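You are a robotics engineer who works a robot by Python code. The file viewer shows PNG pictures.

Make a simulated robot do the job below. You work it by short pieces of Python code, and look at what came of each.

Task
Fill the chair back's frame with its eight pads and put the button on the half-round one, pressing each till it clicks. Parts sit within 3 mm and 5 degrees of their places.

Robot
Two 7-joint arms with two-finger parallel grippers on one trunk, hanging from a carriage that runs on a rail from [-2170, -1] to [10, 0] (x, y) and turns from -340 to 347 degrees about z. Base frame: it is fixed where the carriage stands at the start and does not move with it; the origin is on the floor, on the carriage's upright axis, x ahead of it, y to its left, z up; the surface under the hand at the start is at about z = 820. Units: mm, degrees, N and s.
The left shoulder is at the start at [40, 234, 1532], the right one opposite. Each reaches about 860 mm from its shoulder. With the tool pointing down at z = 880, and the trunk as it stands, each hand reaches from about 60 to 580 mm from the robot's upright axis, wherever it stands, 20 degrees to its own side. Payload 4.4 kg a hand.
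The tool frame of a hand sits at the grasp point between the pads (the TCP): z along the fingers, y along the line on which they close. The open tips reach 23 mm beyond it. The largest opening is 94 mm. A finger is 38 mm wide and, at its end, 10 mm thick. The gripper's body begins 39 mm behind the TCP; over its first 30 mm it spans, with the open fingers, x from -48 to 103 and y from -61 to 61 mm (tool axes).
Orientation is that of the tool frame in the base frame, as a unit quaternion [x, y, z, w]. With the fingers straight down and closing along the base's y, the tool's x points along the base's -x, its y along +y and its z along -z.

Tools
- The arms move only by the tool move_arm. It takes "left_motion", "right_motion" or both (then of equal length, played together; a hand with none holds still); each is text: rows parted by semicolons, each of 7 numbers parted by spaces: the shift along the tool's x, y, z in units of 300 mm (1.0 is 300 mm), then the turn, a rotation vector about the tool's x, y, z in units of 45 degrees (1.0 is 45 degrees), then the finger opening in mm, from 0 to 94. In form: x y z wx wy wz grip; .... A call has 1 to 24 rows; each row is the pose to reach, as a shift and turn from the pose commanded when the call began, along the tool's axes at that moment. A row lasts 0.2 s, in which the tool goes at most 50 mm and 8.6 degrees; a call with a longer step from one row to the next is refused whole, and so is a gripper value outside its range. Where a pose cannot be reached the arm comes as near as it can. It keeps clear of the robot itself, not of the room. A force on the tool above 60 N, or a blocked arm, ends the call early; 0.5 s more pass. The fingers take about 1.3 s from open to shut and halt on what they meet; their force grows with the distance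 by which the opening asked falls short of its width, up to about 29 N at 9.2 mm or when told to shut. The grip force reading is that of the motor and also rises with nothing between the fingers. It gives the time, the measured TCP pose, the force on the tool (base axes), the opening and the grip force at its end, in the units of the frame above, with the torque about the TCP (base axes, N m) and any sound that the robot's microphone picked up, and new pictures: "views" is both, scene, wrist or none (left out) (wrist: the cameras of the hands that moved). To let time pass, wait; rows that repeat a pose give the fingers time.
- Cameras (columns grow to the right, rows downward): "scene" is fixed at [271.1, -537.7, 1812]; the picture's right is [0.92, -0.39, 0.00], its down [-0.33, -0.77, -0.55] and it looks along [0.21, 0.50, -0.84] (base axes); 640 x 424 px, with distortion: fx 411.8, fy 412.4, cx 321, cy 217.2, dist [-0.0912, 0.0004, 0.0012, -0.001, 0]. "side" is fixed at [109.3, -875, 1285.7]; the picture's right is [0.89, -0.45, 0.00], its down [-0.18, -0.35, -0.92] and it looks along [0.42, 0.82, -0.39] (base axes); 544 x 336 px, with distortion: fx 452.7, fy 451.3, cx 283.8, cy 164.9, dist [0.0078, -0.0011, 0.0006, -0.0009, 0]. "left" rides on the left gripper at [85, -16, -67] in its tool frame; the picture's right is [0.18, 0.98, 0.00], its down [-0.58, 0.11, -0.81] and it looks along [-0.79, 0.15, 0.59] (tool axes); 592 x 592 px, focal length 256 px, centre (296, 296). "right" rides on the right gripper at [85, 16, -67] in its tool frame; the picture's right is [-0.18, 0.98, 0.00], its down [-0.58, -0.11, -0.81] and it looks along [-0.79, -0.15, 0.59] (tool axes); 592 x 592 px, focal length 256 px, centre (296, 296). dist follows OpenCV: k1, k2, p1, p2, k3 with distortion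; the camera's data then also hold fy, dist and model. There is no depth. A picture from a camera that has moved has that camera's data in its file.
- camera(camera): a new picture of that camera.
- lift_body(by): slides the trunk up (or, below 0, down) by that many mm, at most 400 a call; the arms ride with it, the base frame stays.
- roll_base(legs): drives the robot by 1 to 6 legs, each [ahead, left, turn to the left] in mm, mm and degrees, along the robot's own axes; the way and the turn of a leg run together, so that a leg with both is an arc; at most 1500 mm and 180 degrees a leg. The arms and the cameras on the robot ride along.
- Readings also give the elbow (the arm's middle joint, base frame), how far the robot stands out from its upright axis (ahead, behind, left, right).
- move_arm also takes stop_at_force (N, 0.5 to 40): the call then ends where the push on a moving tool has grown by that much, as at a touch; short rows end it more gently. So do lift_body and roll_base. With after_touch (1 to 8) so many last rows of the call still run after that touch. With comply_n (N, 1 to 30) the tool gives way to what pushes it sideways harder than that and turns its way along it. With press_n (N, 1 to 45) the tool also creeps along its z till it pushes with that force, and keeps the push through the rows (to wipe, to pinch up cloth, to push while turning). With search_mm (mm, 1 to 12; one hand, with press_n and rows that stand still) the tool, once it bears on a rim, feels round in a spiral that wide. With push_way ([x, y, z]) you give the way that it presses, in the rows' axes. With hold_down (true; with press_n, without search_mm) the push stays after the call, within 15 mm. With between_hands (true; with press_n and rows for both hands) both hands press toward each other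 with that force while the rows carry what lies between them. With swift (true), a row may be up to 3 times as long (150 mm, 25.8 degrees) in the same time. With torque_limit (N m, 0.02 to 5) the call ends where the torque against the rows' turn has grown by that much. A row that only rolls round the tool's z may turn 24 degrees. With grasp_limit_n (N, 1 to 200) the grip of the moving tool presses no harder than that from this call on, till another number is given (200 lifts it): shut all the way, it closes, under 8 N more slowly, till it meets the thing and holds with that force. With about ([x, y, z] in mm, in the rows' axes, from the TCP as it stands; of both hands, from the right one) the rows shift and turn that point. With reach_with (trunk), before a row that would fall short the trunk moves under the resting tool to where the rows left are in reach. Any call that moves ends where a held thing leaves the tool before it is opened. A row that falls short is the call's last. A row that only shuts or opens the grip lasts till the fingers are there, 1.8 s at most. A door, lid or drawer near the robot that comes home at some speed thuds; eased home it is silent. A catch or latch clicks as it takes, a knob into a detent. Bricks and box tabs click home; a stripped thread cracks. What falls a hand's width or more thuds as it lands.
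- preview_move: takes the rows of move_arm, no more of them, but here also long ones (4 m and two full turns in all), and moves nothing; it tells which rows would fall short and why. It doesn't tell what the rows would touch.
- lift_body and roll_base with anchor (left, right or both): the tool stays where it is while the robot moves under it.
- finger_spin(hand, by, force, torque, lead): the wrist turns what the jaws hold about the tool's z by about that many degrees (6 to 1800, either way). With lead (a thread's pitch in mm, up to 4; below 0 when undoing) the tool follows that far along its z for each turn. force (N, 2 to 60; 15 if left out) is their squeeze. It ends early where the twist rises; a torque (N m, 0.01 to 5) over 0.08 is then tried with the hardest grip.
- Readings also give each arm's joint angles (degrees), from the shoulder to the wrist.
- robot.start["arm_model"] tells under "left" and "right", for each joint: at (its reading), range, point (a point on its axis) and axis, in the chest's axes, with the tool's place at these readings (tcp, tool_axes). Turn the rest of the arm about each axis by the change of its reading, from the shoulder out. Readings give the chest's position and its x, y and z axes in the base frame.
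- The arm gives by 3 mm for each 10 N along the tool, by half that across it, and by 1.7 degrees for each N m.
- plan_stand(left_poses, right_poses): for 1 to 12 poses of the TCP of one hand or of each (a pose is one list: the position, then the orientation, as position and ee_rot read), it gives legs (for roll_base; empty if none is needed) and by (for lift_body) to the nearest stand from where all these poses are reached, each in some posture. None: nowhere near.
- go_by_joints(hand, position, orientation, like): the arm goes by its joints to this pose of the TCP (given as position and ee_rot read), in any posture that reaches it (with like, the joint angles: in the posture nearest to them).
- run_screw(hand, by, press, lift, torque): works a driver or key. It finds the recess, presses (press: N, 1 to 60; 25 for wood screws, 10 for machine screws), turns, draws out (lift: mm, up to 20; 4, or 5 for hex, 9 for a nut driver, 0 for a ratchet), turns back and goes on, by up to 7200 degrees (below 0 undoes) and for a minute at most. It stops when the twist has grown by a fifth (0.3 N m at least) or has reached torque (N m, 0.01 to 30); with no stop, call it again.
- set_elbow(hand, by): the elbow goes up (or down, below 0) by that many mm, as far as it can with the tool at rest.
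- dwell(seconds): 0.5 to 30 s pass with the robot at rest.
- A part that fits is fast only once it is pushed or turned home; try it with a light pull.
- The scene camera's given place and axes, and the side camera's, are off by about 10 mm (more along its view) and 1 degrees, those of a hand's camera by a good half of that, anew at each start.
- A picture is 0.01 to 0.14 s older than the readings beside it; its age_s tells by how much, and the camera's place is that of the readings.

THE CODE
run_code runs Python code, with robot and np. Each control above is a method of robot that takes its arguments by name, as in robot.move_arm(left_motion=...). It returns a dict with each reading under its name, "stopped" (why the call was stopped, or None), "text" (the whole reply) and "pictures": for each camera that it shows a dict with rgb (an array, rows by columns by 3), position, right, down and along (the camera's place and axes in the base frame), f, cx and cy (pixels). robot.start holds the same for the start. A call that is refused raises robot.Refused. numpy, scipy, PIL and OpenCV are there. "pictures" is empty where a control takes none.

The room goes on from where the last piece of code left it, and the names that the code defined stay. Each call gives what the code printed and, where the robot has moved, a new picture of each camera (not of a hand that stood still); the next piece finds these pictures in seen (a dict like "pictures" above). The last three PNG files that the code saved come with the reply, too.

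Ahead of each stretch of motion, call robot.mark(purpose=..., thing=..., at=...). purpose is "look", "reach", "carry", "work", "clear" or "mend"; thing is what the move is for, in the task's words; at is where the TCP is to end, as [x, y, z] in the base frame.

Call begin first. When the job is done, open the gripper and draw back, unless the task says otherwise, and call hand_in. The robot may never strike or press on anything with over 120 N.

Request:
begin()

```text
The code runs in /workdir/runs/start0.
time_s: 0.0
left_position: [364.7, 263.0, 1100.2]
left_ee_rot: [0.0, 1.0, 0.0, 0.0]
left_wrist_force: [0.1, -0.1, -0.8]
left_ft_torque: [0.0, 0.04, -0.01]
left_grip_width: 93.9
left_grip_force: 0.2
left_joint angles: [2.6, 32.0, -22.2, 116.7, 31.6, -103.9, 32.7]
left_elbow: [84.3, 423.2, 1211.3]
right_position: [481.3, -140.7, 1065.2]
right_ee_rot: [0.0, 1.0, -0.001, 0.001]
right_wrist_force: [-0.2, 0.4, 0.2]
right_ft_torque: [-0.02, 0.0, 0.01]
right_grip_width: 93.9
right_grip_force: 0.0
right_joint angles: [34.6, 25.9, -58.0, 89.3, 42.2, -89.3, 49.3]
right_elbow: [249.1, -374.9, 1253.8]
trunk travel left (down, up): [-669.0, 101.0]
robot x, y, heading: [0.1, 2.1, 0.1]
stands out: [534.0, 94.0, 502.0, 456.0]
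chest position: [0.2, 0.3, 1531.9]
chest axes: [[1.0, 0.0, 0.0], [0.0, 1.0, 0.0], [0.0, 0.0, 1.0]]
at 0 s; pictures: scene, right, left, side
```

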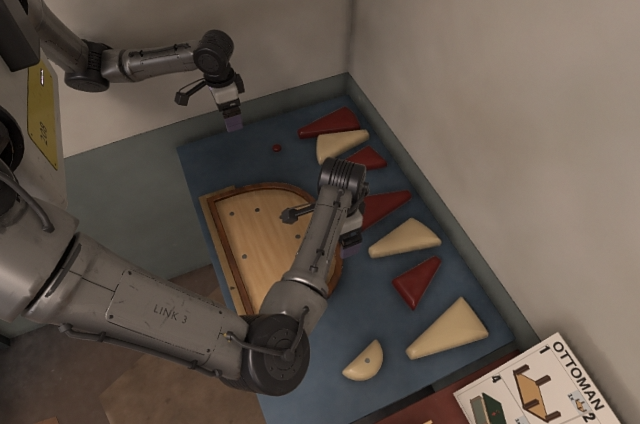

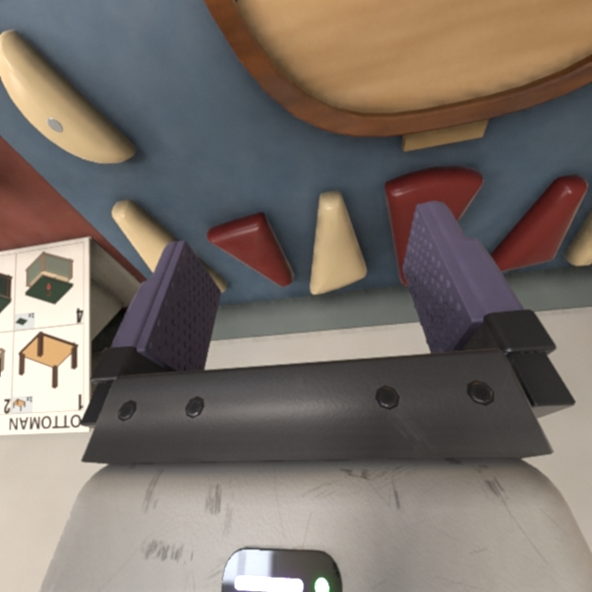

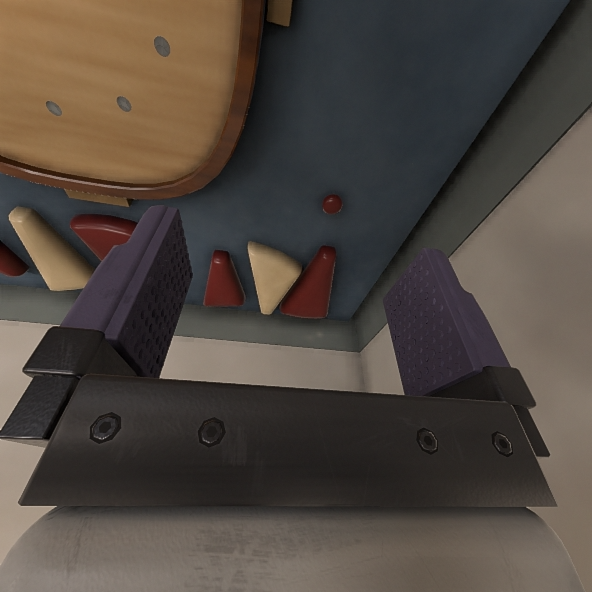

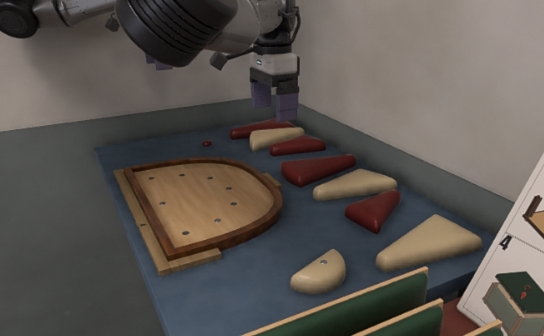

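```python
import cv2, pickle
from PIL import Image
print(robot.start.keys())
P0=robot.start['pictures']
for k,v in P0.items():
    print(k,{a:(b if a!='rgb' else b.shape) for a,b in v.items()})
print(robot.start['arm_model'])
def save(img,name,s=1,crop=None):
    if crop: img=img[crop[1]:crop[3],crop[0]:crop[2]]
    im=cv2.resize(img,None,fx=s,fy=s,interpolation=cv2.INTER_CUBIC)
    Image.fromarray(im).save(name)
save(P0['scene']['rgb'],'a.png',3,(160,60,540,424))
save(P0['side']['rgb'],'b.png',3,(80,90,510,336))
```

```text
dict_keys(['stopped', 'text', 'time_s', 'left_position', 'left_ee_rot', 'left_wrist_force', 'left_ft_torque', 'left_grip_width', 'left_grip_force', 'left_joint angles', 'left_elbow', 'right_position', 'right_ee_rot', 'right_wrist_force', 'right_ft_torque', 'right_grip_width', 'right_grip_force', 'right_joint angles', 'right_elbow', 'trunk travel left (down, up)', 'robot x, y, heading', 'stands out', 'chest position', 'chest axes', 'pictures', 'arm_model'])
scene {'position': array([ 271.1, -537.7, 1812. ]), 'right': array([ 0.9195, -0.3931,  0.    ]), 'down': array([-0.3295, -0.7708, -0.5453]), 'along': array([ 0.2144,  0.5014, -0.8382]), 'f': 411.8, 'cx': 321.0, 'cy': 217.2, 'fy': 412.4, 'dist': array([-0.0912,  0.0004,  0.0012, -0.001 ,  0.    ]), 'model': 'radial', 'age_s': 0.038, 'rgb': (424, 640, 3)}
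right {'position': array([ 394.4, -125.9, 1133.2]), 'right': array([ 0.1834,  0.983 , -0.001 ]), 'down': array([ 0.5812, -0.1075,  0.8066]), 'along': array([ 0.7928, -0.1485, -0.5911]), 'f': 256.4, 'cx': 296.0, 'cy': 296.0, 'age_s': 0.03, 'rgb': (592, 592, 3)}
left {'position': array([ 279.4,  245.9, 1167.6]), 'right': array([-1.848e-01,  9.827e-01,  8.000e-04]), 'down': array([0.5805, 0.1085, 0.807 ]), 'along': array([ 0.7931,  0.1497, -0.5905]), 'f': 256.4, 'cx': 296.0, 'cy': 296.0, 'age_s': 0.03, 'rgb': (592, 592, 3)}
side {'position': array([ 109.3, -875. , 1285.7]), 'right': array([ 0.8924, -0.4511,  0.    ]), 'down': array([-0.1764, -0.349 , -0.9204]), 'along': array([ 0.4152,  0.8214, -0.391 ]), 'f': 452.7, 'cx': 283.8, 'cy': 164.9, 'fy': 451.3, 'dist': array([ 0.0078, -0.0011,  0.0006, -0.0009,  0.    ]), 'model': 'radial', 'age_s': 0.038, 'rgb': (336, 544, 3)}
{'left': {'at': [2.64, 32.01, -22.17, 116.74, 31.56, -103.95, 32.72], 'range': [[-66.0, 170.0], [-23.0, 147.0], [-147.0, 147.0], [2.0, 144.0], [-164.0, 164.0], [-115.0, 115.0], [-172.0, 172.0]], 'point': [[40.0, 161.4, 0.0], [40.0, 234.4, 0.0], [44.4, 293.9, -95.1], [83.8, 422.9, -322.1], [183.2, 378.6, -322.9], [364.0, 262.5, -269.6], [363.9, 262.5, -324.6]], 'axis': [[0.0, -1.0, 0.0], [0.9989, 0.0, 0.0461], [-0.0391, -0.5301, 0.847], [-0.3543, -0.7852, -0.5078], [-0.8168, 0.5243, -0.2408], [-0.5402, -0.8415, 0.0002], [0.0004, 0.0001, 1.0]], 'slides': [False, False, False, False, False, False, False], 'tcp': [363.9, 262.5, -431.6], 'tool_axes': [[-1.0, -0.0003, 0.0004], [-0.0003, 1.0, -0.0001], [-0.0004, -0.0001, -1.0]]}, 'right': {'at': [34.61, 25.86, -58.04, 89.33, 42.18, -89.27, 49.31], 'range': [[-66.0, 170.0], [-23.0, 147.0], [-147.0, 147.0], [2.0, 144.0], [-164.0, 164.0], [-115.0, 115.0], [-172.0, 172.0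]], 'point': [[40.0, -161.4, 0.0], [40.0, -234.3, 0.0], [97.4, -283.4, -83.2], [251.6, -373.8, -277.5], [335.2, -308.8, -301.9], [479.5, -140.9, -304.7], [479.5, -140.9, -359.7]], 'axis': [[0.0, -1.0, 0.0], [-0.823, 0.0, -0.568], [0.5111, -0.4362, -0.7406], [0.5672, -0.4762, 0.6719], [0.6518, 0.7583, -0.0127], [0.7584, -0.6518, 0.0007], [0.0006, -0.0004, -1.0]], 'slides': [False, False, False, False, False, False, False], 'tcp': [479.6, -141.0, -466.7], 'tool_axes': [[-1.0, -0.0001, -0.0006], [-0.0001, 1.0, -0.0004], [0.0006, -0.0004, -1.0]]}}
at 0 s; pictures: a.png, b.png
```

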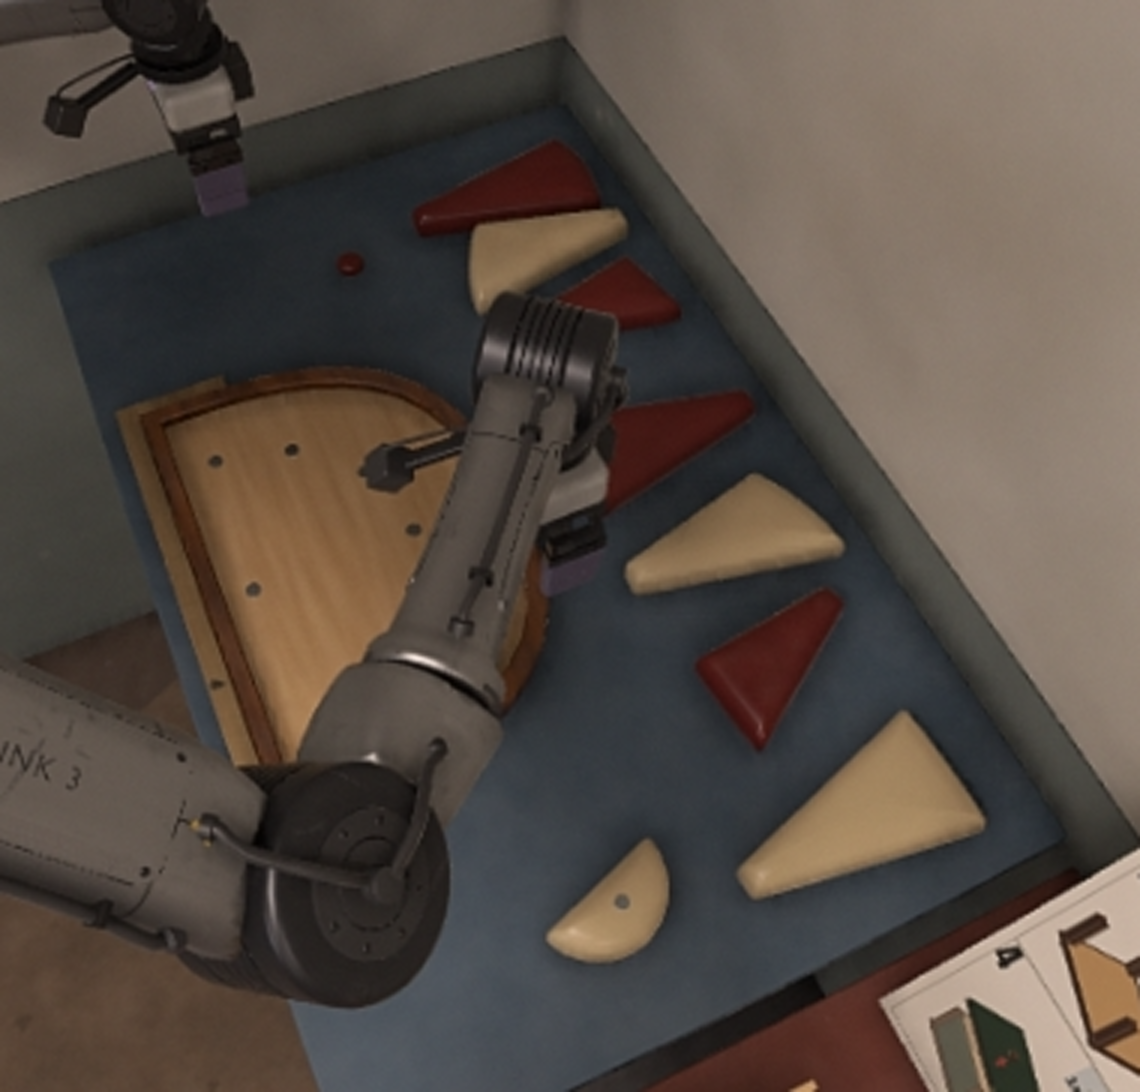

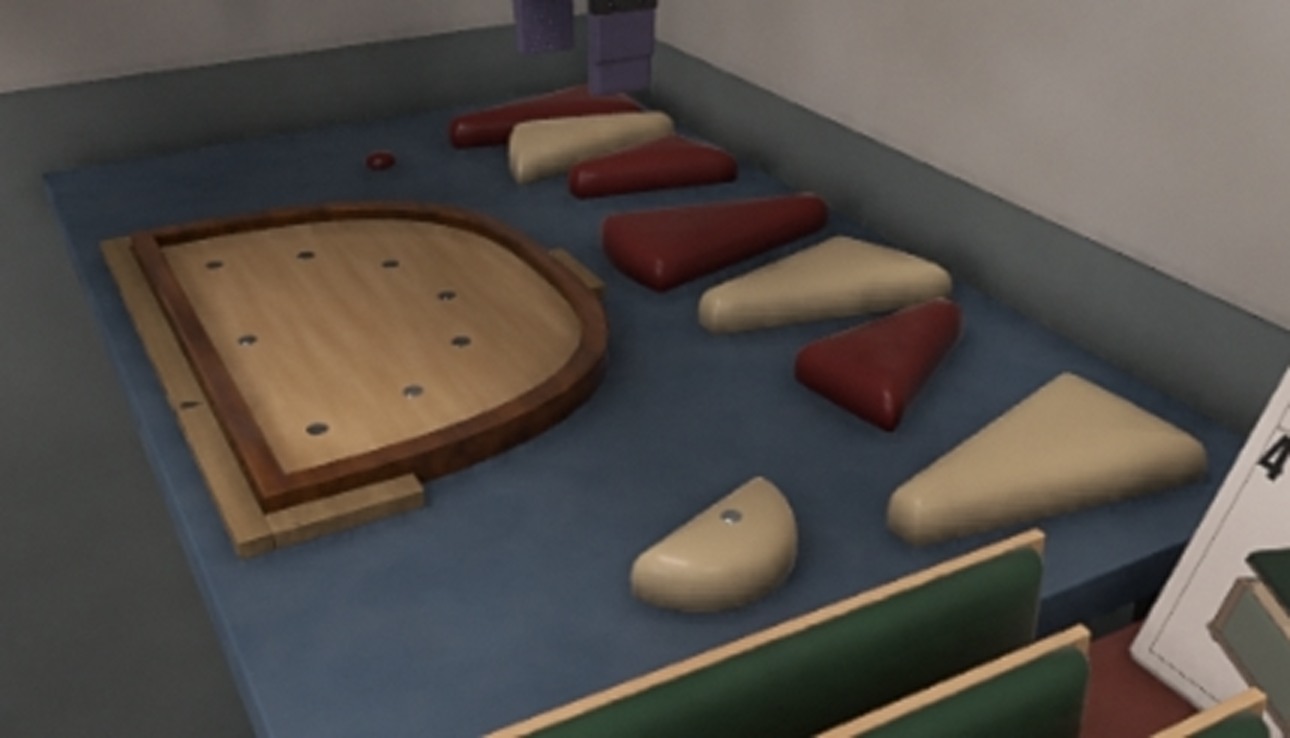

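```python
from scipy.spatial.transform import Rotation as Rot
def camR(c):
    R=np.array([c['right'],c['down'],c['along']],float)
    U,S,Vt=np.linalg.svd(R); return U@Vt
def proj(c,X):
    X=np.asarray(X,float); sh=X.shape[:-1]; X=X.reshape(-1,3)
    p=(X-c['position'])@camR(c).T
    x=p[:,0]/p[:,2]; y=p[:,1]/p[:,2]
    if 'dist' in c and c['dist'] is not None:
        k1,k2,p1,p2,k3=c['dist']; r2=x*x+y*y
        f=1+k1*r2+k2*r2**2+k3*r2**3
        x,y=x*f+2*p1*x*y+p2*(r2+2*x*x), y*f+p1*(r2+2*y*y)+2*p2*x*y
    u=c['f']*x+c['cx']; v=c.get('fy',c['f'])*y+c['cy']
    u[p[:,2]<=1]=-1e4
    return np.stack([u,v],-1).reshape(*sh,2)
def ray(c,uv):
    uv=np.asarray(uv,float).reshape(-1,2)
    K=np.array([[c['f'],0,c['cx']],[0,c.get('fy',c['f']),c['cy']],[0,0,1]])
    d=c.get('dist',None); d=np.zeros(5) if d is None else np.asarray(d,float)
    n=cv2.undistortPointsIter(uv.reshape(-1,1,2),K,d,None,None,(3,50,1e-9)).reshape(-1,2)
    r=np.c_[n,np.ones(len(n))]@camR(c)
    return r/np.linalg.norm(r,axis=1,keepdims=True)
def bp(c,uv,z):
    r=ray(c,uv); t=(z-c['position'][2])/r[:,2]
    return c['position']+r*t[:,None]
def ortho(c,z,x0=200,x1=900,y0=-550,y1=600,s=1.0,grid=50):
    # picture: up = +x, left = +y
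    xs=x1-np.arange(int((x1-x0)*s))/s; ys=y1-np.arange(int((y1-y0)*s))/s
    X,Y=np.meshgrid(xs,ys,indexing='ij')
    uv=proj(c,np.stack([X,Y,np.full_like(X,z)],-1)).astype(np.float32)
    im=cv2.remap(c['rgb'],uv[...,0],uv[...,1],cv2.INTER_CUBIC)
    if grid:
        for x in range(int(np.ceil(x0/grid))*grid,int(x1),grid):
            r=int((x1-x)*s); cv2.putText(im,str(x),(0,r),0,0.4,(255,255,0),1)
            for y in range(int(np.ceil(y0/grid))*grid,int(y1),grid):
                cv2.drawMarker(im,(int((y1-y)*s),r),(255,255,255),0,4,1)
        for y in range(int(np.ceil(y0/grid))*grid,int(y1),grid):
            cv2.putText(im,str(y),(int((y1-y)*s)-10,10),0,0.4,(255,255,0),1)
    return im
def gam(im,g=0.7): return (255*(im/255.)**g).astype(np.uint8)
save(gam(ortho(P0['scene'],830)),'a.png')
save(gam(ortho(P0['side'],830)),'b.png')
save(gam(np.vstack([ortho(P0['left'],830),ortho(P0['right'],830)])),'c.png')
```

```text
at 0 s; pictures: a.png, b.png, c.png
```

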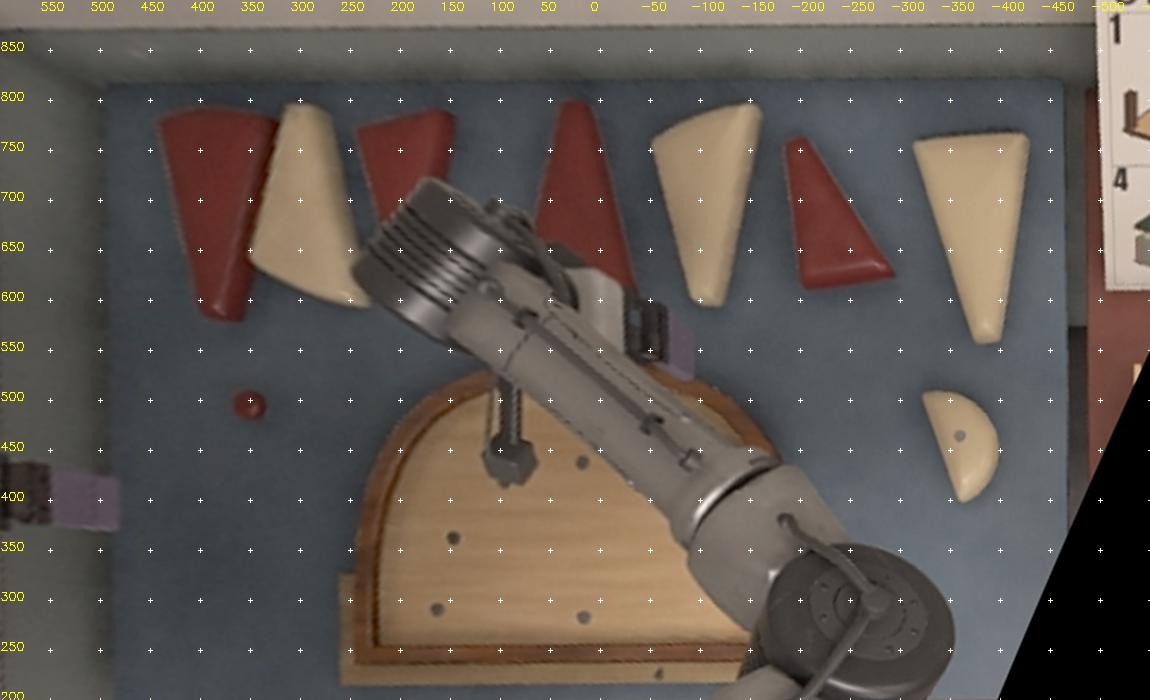

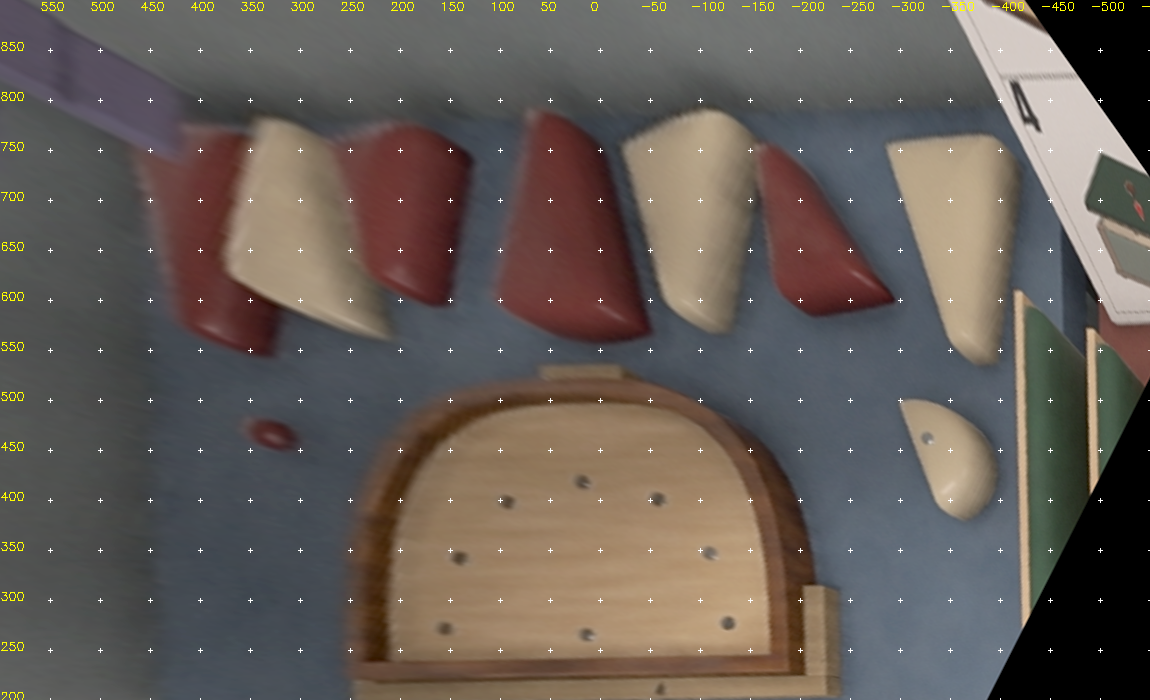

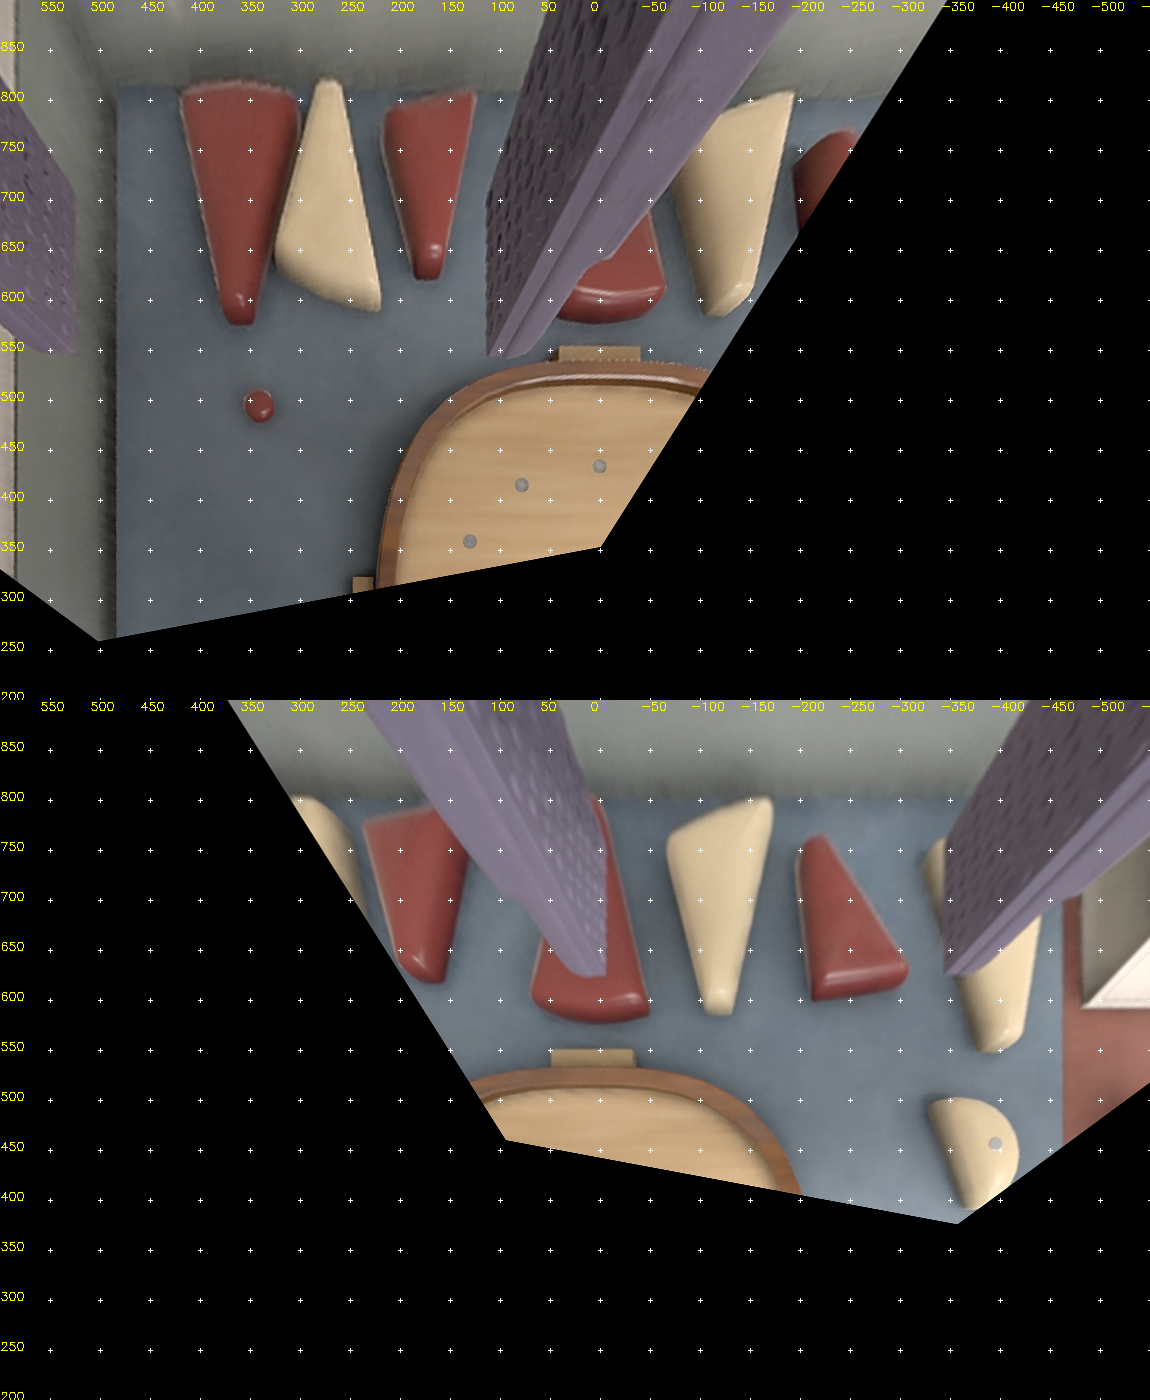

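```python
save(gam(P0['right']['rgb']),'a.png',3,(0,0,400,330))
save(gam(P0['left']['rgb']),'b.png',3,(0,0,400,330))
save(gam(P0['side']['rgb']),'c.png',6,(270,150,500,310))
```

```text
at 0 s; pictures: a.png, b.png, c.png
```

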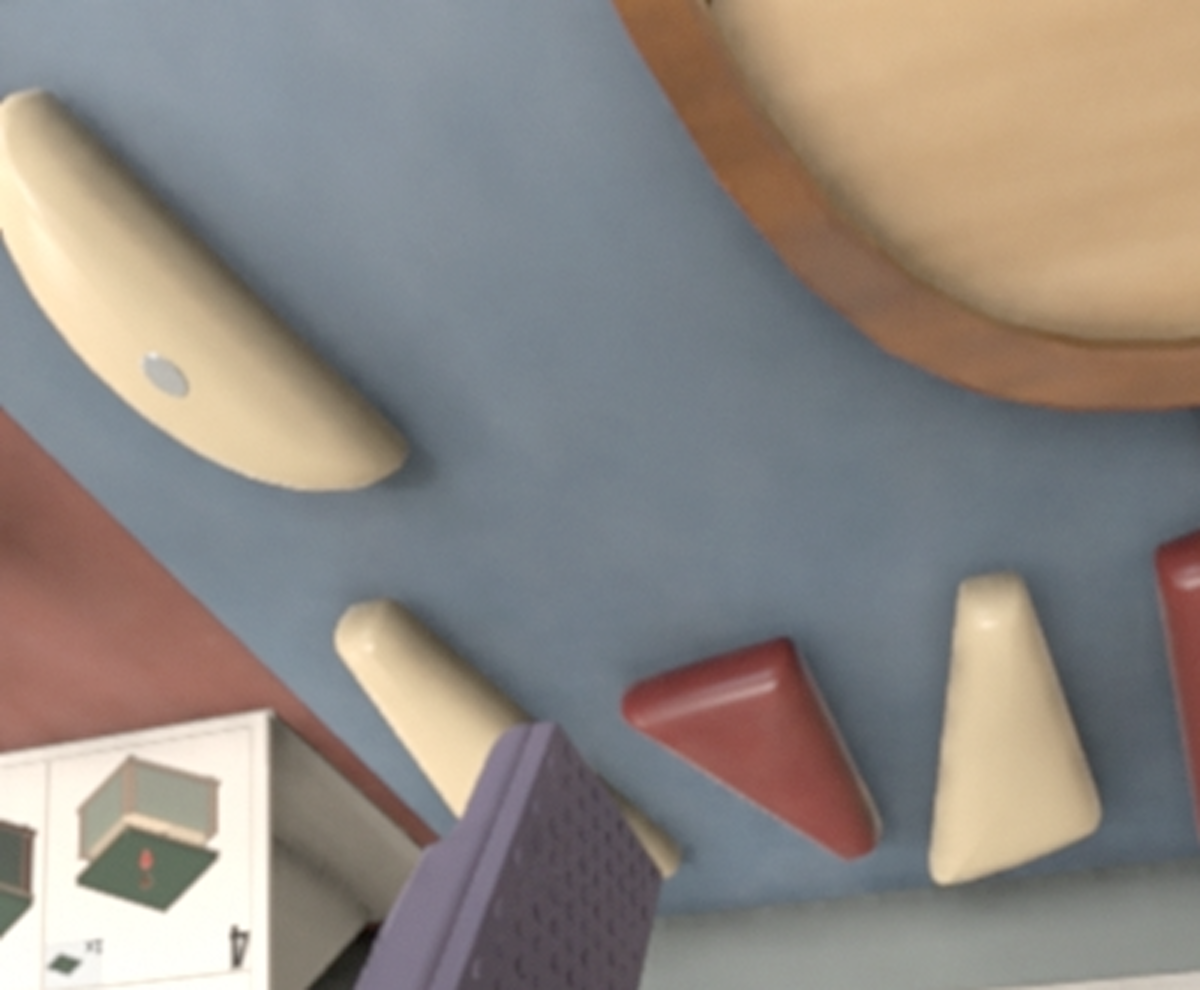

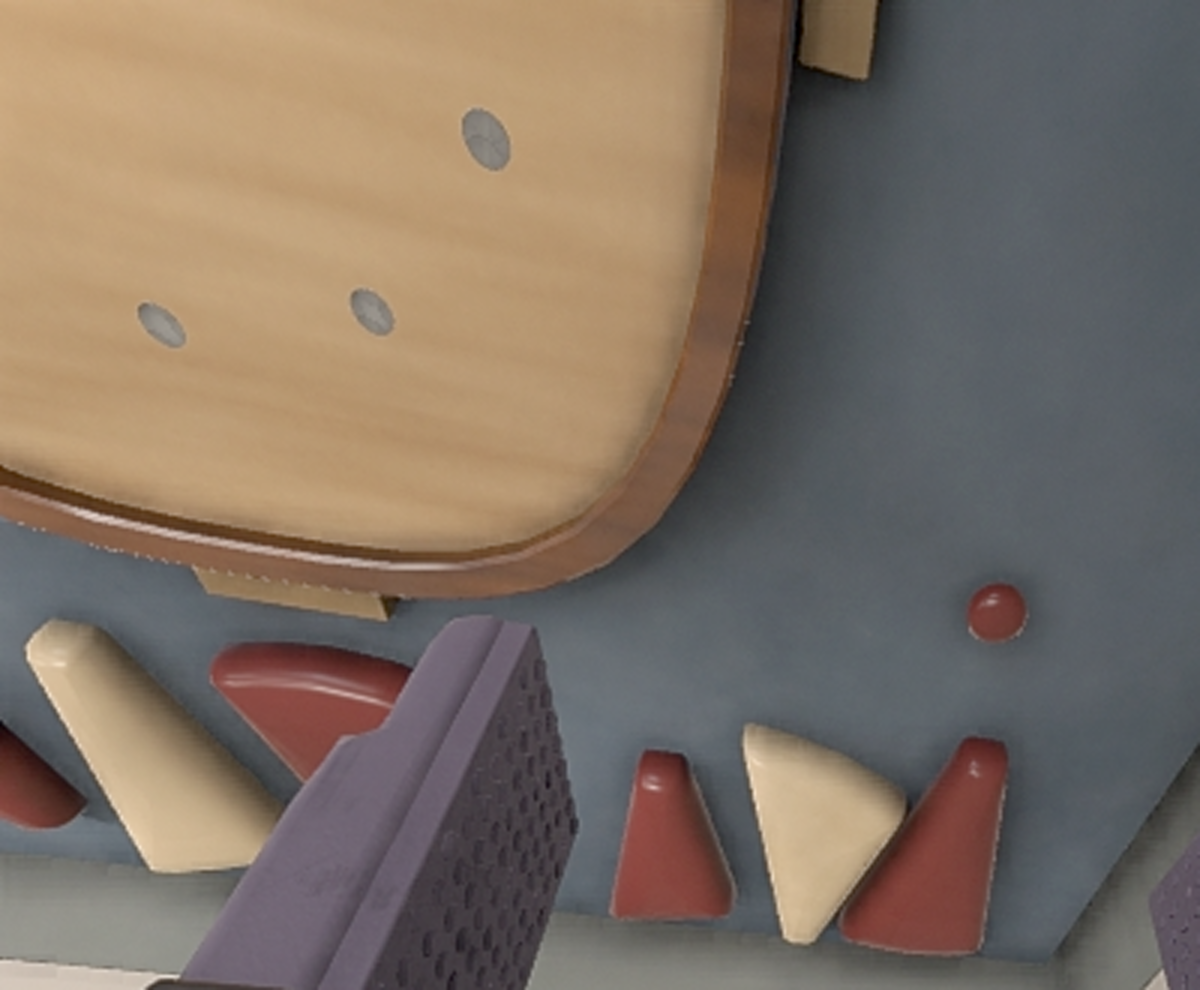

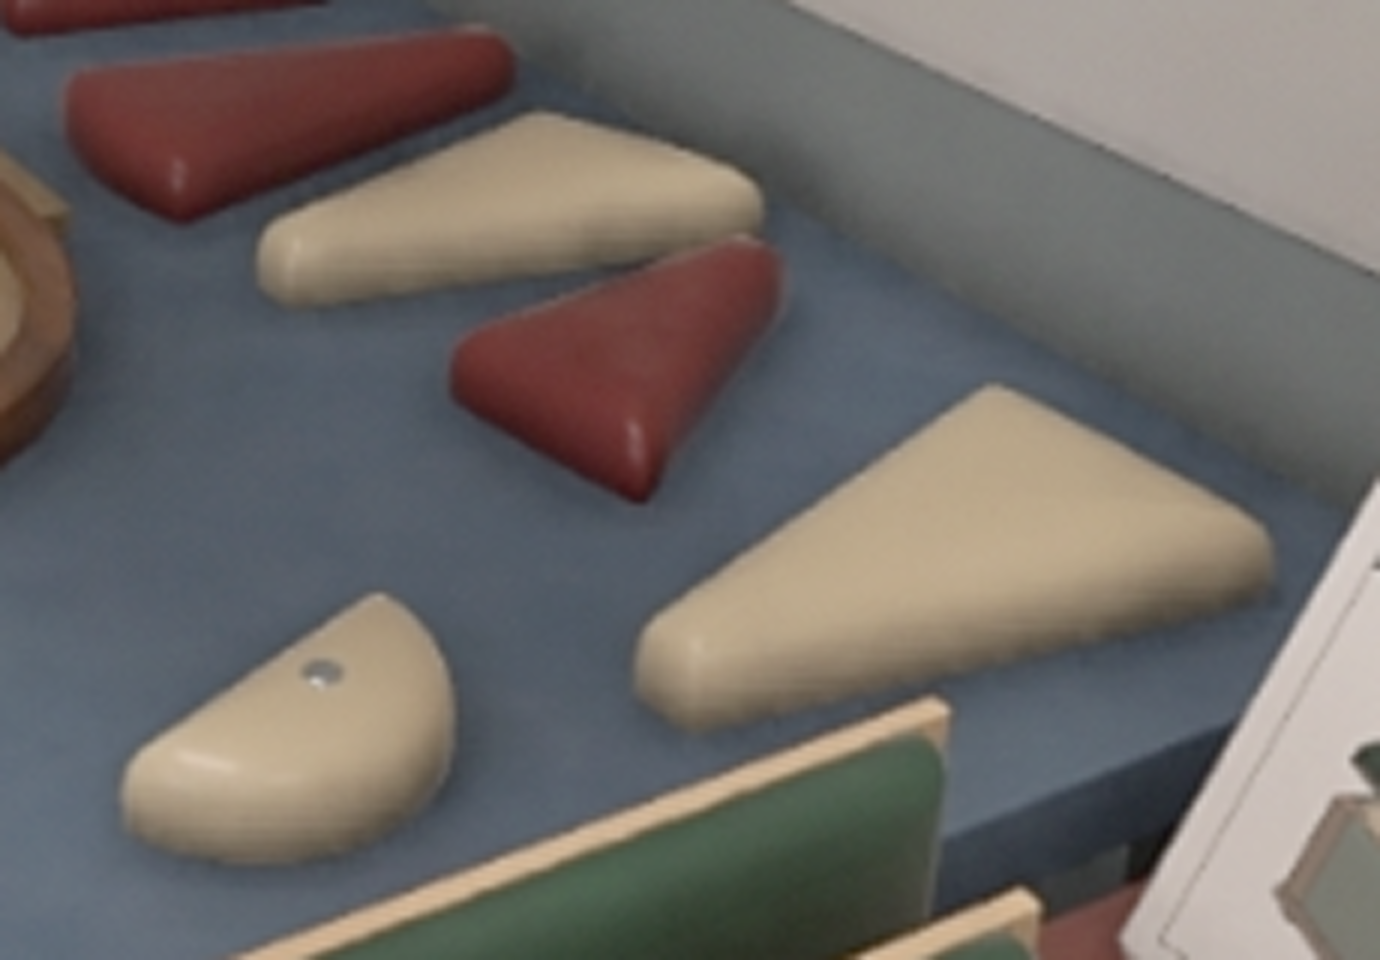

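```python
def zoom(c,pts,r=12,s=10,g=0.7,marks=None,cols=5):
    tiles=[]
    for i,(u,v) in enumerate(pts):
        u0,v0=int(round(u)),int(round(v))
        M=np.array([[s,0,s*(r-u0)+ (s-1)/2],[0,s,s*(r-v0)+(s-1)/2]],float)
        t=cv2.warpAffine(gam(c['rgb'],g),M,(s*(2*r+1),s*(2*r+1)),flags=cv2.INTER_CUBIC)
        p=M@[u,v,1]
        cv2.drawMarker(t,(int(round(p[0])),int(round(p[1]))),(0,255,0),0,8,1)
        cv2.putText(t,f"{u:.1f},{v:.1f}",(2,12),0,0.45,(255,255,0),1)
        tiles.append(t)
    while len(tiles)%cols: tiles.append(np.zeros_like(tiles[0]))
    return np.vstack([np.hstack(tiles[i:i+cols]) for i in range(0,len(tiles),cols)])
def socket(c,uv,r=6):
    u,v=uv
    for it in range(3):
        u0,v0=int(round(u)),int(round(v))
        w=c['rgb'][v0-r:v0+r+1,u0-r:u0+r+1].astype(float)
        d=w[...,0]-w[...,2]
        yy,xx=np.mgrid[-r:r+1,-r:r+1]
        b=(np.maximum(abs(xx),abs(yy))==r)
        A=np.c_[xx[b],yy[b],np.ones(b.sum())]; co=np.linalg.lstsq(A,d[b],rcond=None)[0]
        bg=co[0]*xx+co[1]*yy+co[2]
        a=1-d/bg; m=np.percentile(a,98)
        a=np.clip((a/m-0.25)/0.5,0,1)
        u=u0+(a*xx).sum()/a.sum(); v=v0+(a*yy).sum()/a.sum()
    return np.array([u,v])
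obs={}
g={'scene':{'s0':(244,256),'s1':(231.5,213.5),'s2':(257,209.6),'s4':(297.5,236),'sH':(367,360)},
'side':{'s0':(162,203),'s1':(151,178),'s2':(181.5,175),'s3':(210,177.5),'s4':(228.5,188),'s5':(233.5,203.5),'s6':(217.5,220),'s7':(185.5,232.7),'sH':(323.4,262)},
'left':{'s2':(162,46),'s3':(124,103.5),'s4':(54,108)},'right':{'sH':(55,124.5)}}
for k in g:
    obs[k]={n:socket(P0[k],uv,{'scene':5,'side':6,'left':14,'right':10}[k]) for n,uv in g[k].items()}
    print(k,{n:np.round(v,2).tolist() for n,v in obs[k].items()})
save(zoom(P0['side'],list(obs['side'].values())),'a.png')
save(gam(P0['side']['rgb']),'b.png',7,(105,145,295,285))
save(gam(P0['scene']['rgb']),'c.png',7,(190,170,350,325))
```

```text
scene {'s0': [244.0, 256.14], 's1': [231.44, 213.33], 's2': [256.86, 209.67], 's4': [298.38, 237.05], 'sH': [366.87, 360.31]}
side {'s0': [161.94, 202.97], 's1': [151.13, 177.82], 's2': [181.43, 174.73], 's3': [209.65, 177.58], 's4': [228.36, 188.06], 's5': [233.21, 203.37], 's6': [217.2, 219.9], 's7': [185.29, 232.56], 'sH': [317.84, 254.26]}
left {'s2': [161.58, 45.92], 's3': [123.45, 103.46], 's4': [53.39, 107.91]}
right {'sH': [54.32, 124.57]}
at 0 s; pictures: a.png, b.png, c.png
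```

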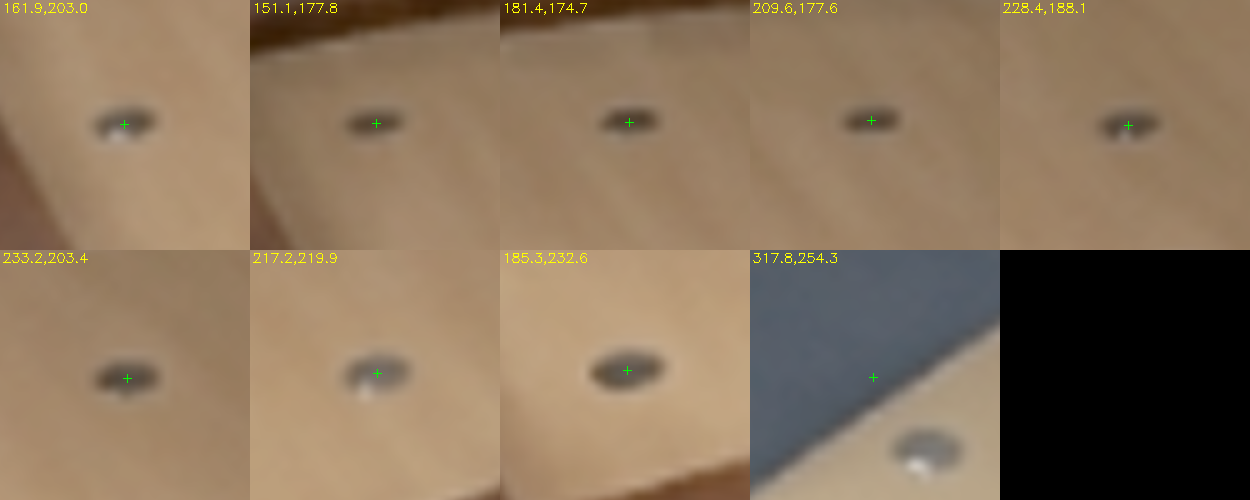

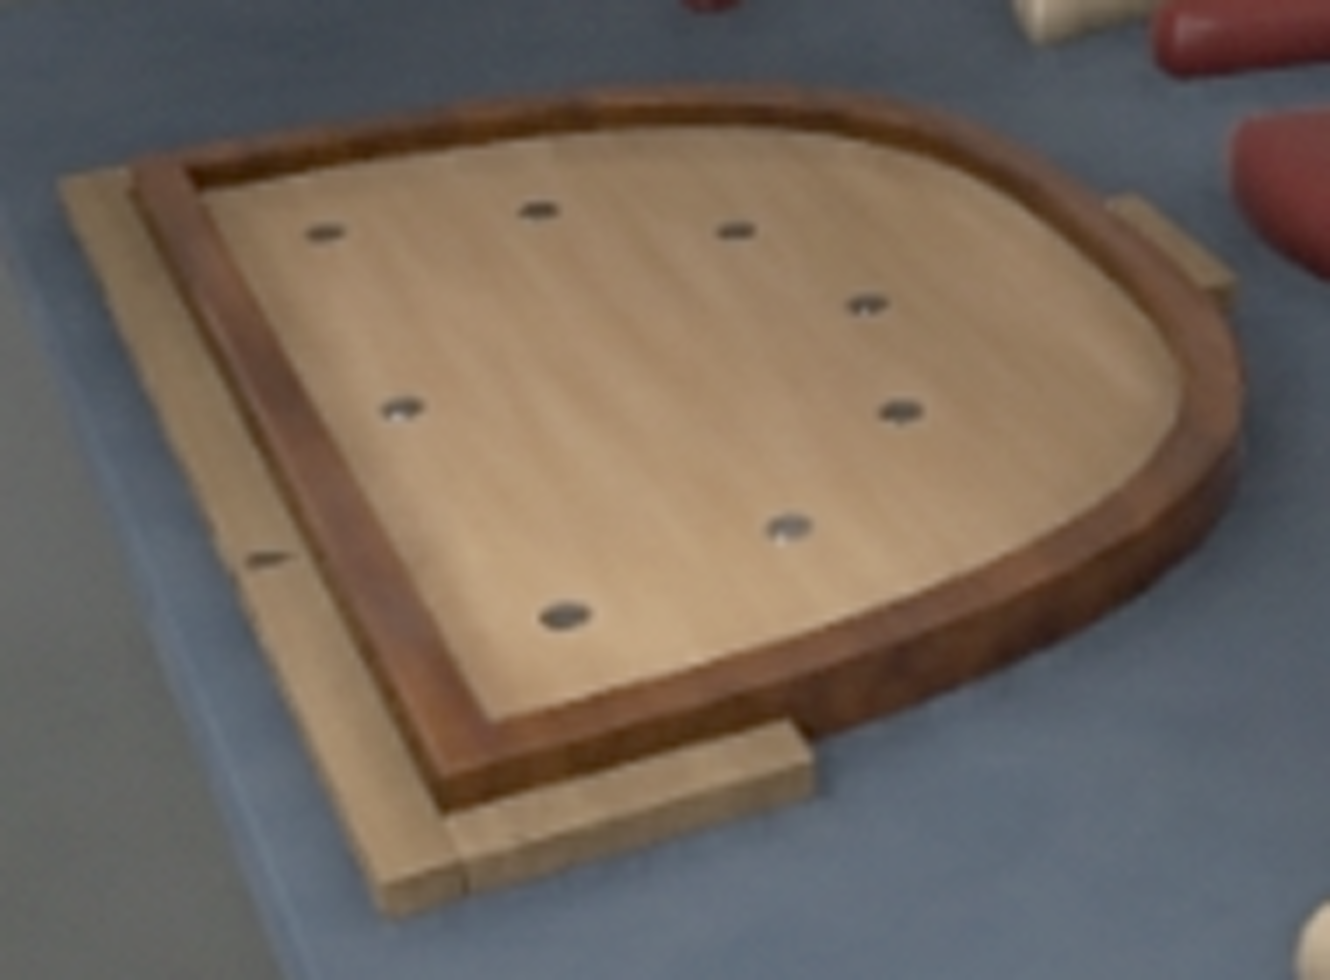

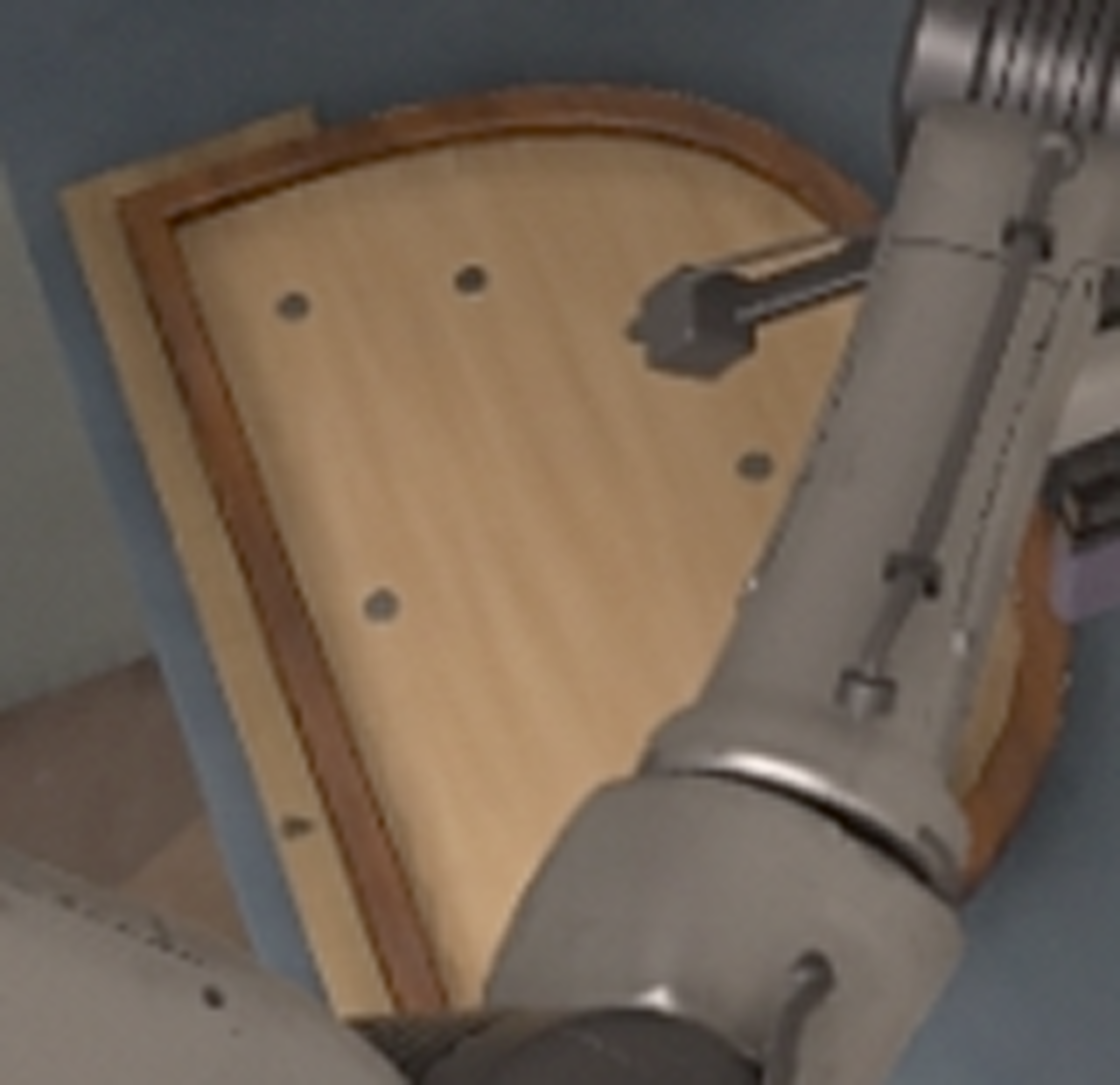

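```python
obs['side']['sH']=np.array([323.2,261.7]); obs['scene']['s4']=socket(P0['scene'],(297.5,236),4)
def tri(cs,uvs):
    A=np.zeros((3,3)); b=np.zeros(3)
    for c,uv in zip(cs,uvs):
        r=ray(c,uv)[0]; M=np.eye(3)-np.outer(r,r); A+=M; b+=M@c['position']
    return np.linalg.solve(A,b)
for n in ['sH','s2','s4']:
    ks=[k for k in obs if n in obs[k]]
    print(n,ks,tri([P0[k] for k in ks],[obs[k][n] for k in ks]))
from scipy.spatial.transform import Slerp
RD=Rot.from_quat([0,1,0,0])
def Ryaw(psi,pitch=0):
    return Rot.from_euler('z',psi,degrees=True)*RD*Rot.from_euler('y',pitch,degrees=True)
def yaw_of(R):
    x=-R.as_matrix()[:,0]; return np.degrees(np.arctan2(x[1],x[0]))
state=dict(robot.start)
LOG=[]   # (tag, camera name, picture, tcp position, tcp rotation, grip)
def logpics(tag,r,pics=None):
    for k,c in (pics or r['pictures']).items():
        if k in('left','right'): LOG.append(dict(tag=tag,cam=k,pic=c,p=np.array(r[k+'_position']),R=Rot.from_quat(r[k+'_ee_rot']),g=r[k+'_grip_width']))
        else: LOG.append(dict(tag=tag,cam=k,pic=c))
logpics('start',robot.start)
def pose(h): return np.array(state[h+'_position'],float),Rot.from_quat(state[h+'_ee_rot'])
def rows_from(h,poses,base=None):
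    p0,R0=base or pose(h); out=[]
    for p,R,gp in poses:
        d=R0.inv().apply(np.array(p)-p0)/300; w=np.degrees((R0.inv()*R).as_rotvec())/45
        out.append(' '.join(f'{v:.5f}' for v in [*d,*w])+f' {gp:.1f}')
    return '; '.join(out)
def path(h,wps,step=42,ang=7.8,g0=None,smooth=True,nmin=1):
    # wps: list of (pos, yaw, grip); yaw unwrapped relative to present; gives evenly timed rows with rounded corners
    p0,R0=pose(h); y0=yaw_of(R0)
    y0+=360*np.round((wps[0][1]-y0)/360)
    K=np.array([[*p0,y0,state[h+'_grip_width'] if g0 is None else g0]]+[[*w[0],w[1],w[2]] for w in wps],float)
    d=np.maximum(np.linalg.norm(np.diff(K[:,:3],axis=0),axis=1)/step,abs(np.diff(K[:,3]))/ang)+1e-6
    T=np.r_[0,np.cumsum(d)]; n=max(nmin,int(np.ceil(T[-1])))
    t=np.linspace(0,T[-1],n+1)
    Q=np.stack([np.interp(t,T,K[:,j]) for j in range(5)],1)
    if smooth and n>2: Q[1:-1,:4]=0.2*Q[:-2,:4]+0.6*Q[1:-1,:4]+0.2*Q[2:,:4]
    return [(q[:3],Ryaw(q[3]),float(np.clip(q[4],0,94))) for q in Q[1:]]
def show(r,hs=('left','right')):
    print('t',r['time_s'],'stopped:',r['stopped'],'| chest z',r['chest position'][2],'base',r['robot x, y, heading'])
    for h in hs:
        R=Rot.from_quat(r[h+'_ee_rot'])
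        print(' ',h,r[h+'_position'],'yaw %.2f'%yaw_of(R),'z',np.round(R.as_matrix()[:2,2],3),'F',r[h+'_wrist_force'],'T',r[h+'_ft_torque'],'grip',r[h+'_grip_width'],r[h+'_grip_force'],'q',r[h+'_joint angles'],'elbow',r[h+'_elbow'])
    for k in r:
        if k not in robot.start: print('  ',k,':',r[k])
def do(r,tag=None,hs=('left','right')):
    state.update(r); show(r,hs)
    if tag: logpics(tag,r)
    return r
def move(h,poses,tag=None,base=None,**kw):
    if tag: kw.setdefault('views','both')
    return do(robot.move_arm(**{h+'_motion':rows_from(h,poses,base)},**kw),tag,(h,))
def prev(h,poses): print(robot.preview_move(**{h+'_motion':rows_from(h,poses)})['text'])
pp=path('right',[((450,-368,930),20,94)]); print(len(pp)); prev('right',pp)
def PS(p,psi,pitch=0): return [*map(float,p),*Ryaw(psi,pitch).as_quat().tolist()]
for nm,h,p,psi in [('G','right',(670,-380,855),0),('F','right',(690,-225,855),-165),('F','right',(690,-225,855),15),('E','right',(700,-110,855),0),('D','right',(680,10,855),180),('D','left',(680,10,855),180),('C','left',(700,180,855),0),('B','left',(690,280,855),180),('A','left',(700,365,855),0)]:
    print(nm,h,psi,robot.plan_stand(**{h+'_poses':[PS(p,psi)]})['text'])
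```

```text
sH ['scene', 'side', 'right'] [ 449.21299804 -364.19836822  861.22503865]
s2 ['scene', 'side', 'left'] [353.13804964 136.82212641 836.27401803]
s4 ['scene', 'side', 'left'] [427.20288492  10.79662961 837.90542917]
7
every row is in reach
G right 0 legs: [[0.0, 0.0, 30.0]]
by: -400.0
F right -165 legs: [[0.0, 0.0, 30.0]]
by: -400.0
F right 15 legs: [[0.0, 0.0, 30.0]]
by: -400.0
E right 0 legs: [[0.0, 0.0, 30.0]]
by: -400.0
D right 180 legs: [[0.0, 0.0, 30.0]]
by: -500.0
D left 180 legs: [[0.0, 0.0, -30.0]]
by: -400.0
C left 0 legs: [[0.0, 0.0, -30.0]]
by: -400.0
B left 180 legs: [[0.0, 0.0, -30.0]]
by: -400.0
A left 0 legs: [[0.0, 0.0, -30.0]]
by: -500.0
at 0 s; pictures: scene, side
```

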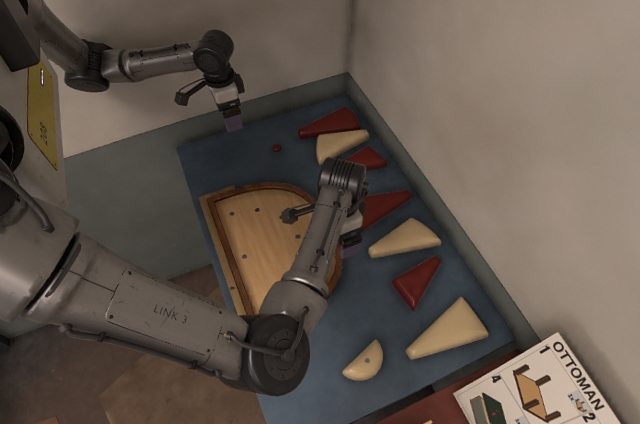

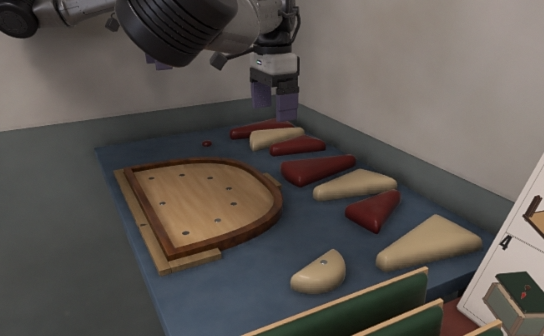

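```python
print('wall corner',tri([P0['scene'],P0['left']],[(348,72),(360,351)]))
print('sheet top-left',tri([P0['scene'],P0['right']],[(557,333),(88,432)]))
print('sheet bottom-left',tri([P0['scene'],P0['right'],P0['side']],[(453,393),(90,237),(457,308)]))
print('green panel top far',tri([P0['scene'],P0['side']],[(431,421),(427,268)]))
print('skirting', bp(P0['scene'],[(212,264),(162,280)],0))
AM=robot.start['arm_model']
def fk(h,q):
    m=AM[h]; R=np.eye(3); t=np.zeros(3); pts=[]
    for i in range(7):
        p=np.array(m['point'][i]); a=np.array(m['axis'][i]); a=a/np.linalg.norm(a)
        pts.append(R@p+t)
        Ri=Rot.from_rotvec(a*np.radians(q[i]-m['at'][i])).as_matrix()
        t=t+R@(p-Ri@p); R=R@Ri
    return R@np.array(m['tcp'])+t, R@np.array(m['tool_axes']).T, np.array(pts)
for e in [2,10,20,30,40,60,120,144]:
    q=list(AM['right']['at']); q[3]=e; _,_,pts=fk('right',q); print(e,np.linalg.norm(pts[5]-pts[1]))
print(robot.preview_move(right_motion=rows_from('right',pp)))
```

```text
wall corner [819.34791552 506.95063067 911.6828107 ]
sheet top-left [ 762.70176044 -509.27231122 1072.49266046]
sheet bottom-left [ 607.81822914 -502.4581391   811.31167759]
green panel top far [ 499.10163647 -531.47441548  937.26695742]
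skirting [[ 1.33820018e+02  5.04917161e+02  0.00000000e+00]
 [-1.15412092e+02  5.16045447e+02  2.27373675e-13]]
2 700.9954469221402
10 702.8060781338829
20 700.2781963133386
30 692.4469300087102
40 679.3727820878743
60 637.940234128168
120 406.3422030229691
144 279.65532356123447
{'stopped': None, 'text': 'every row is in reach', 'every row is in reach': '', 'pictures': {}}
at 0 s; pictures: scene, side
```

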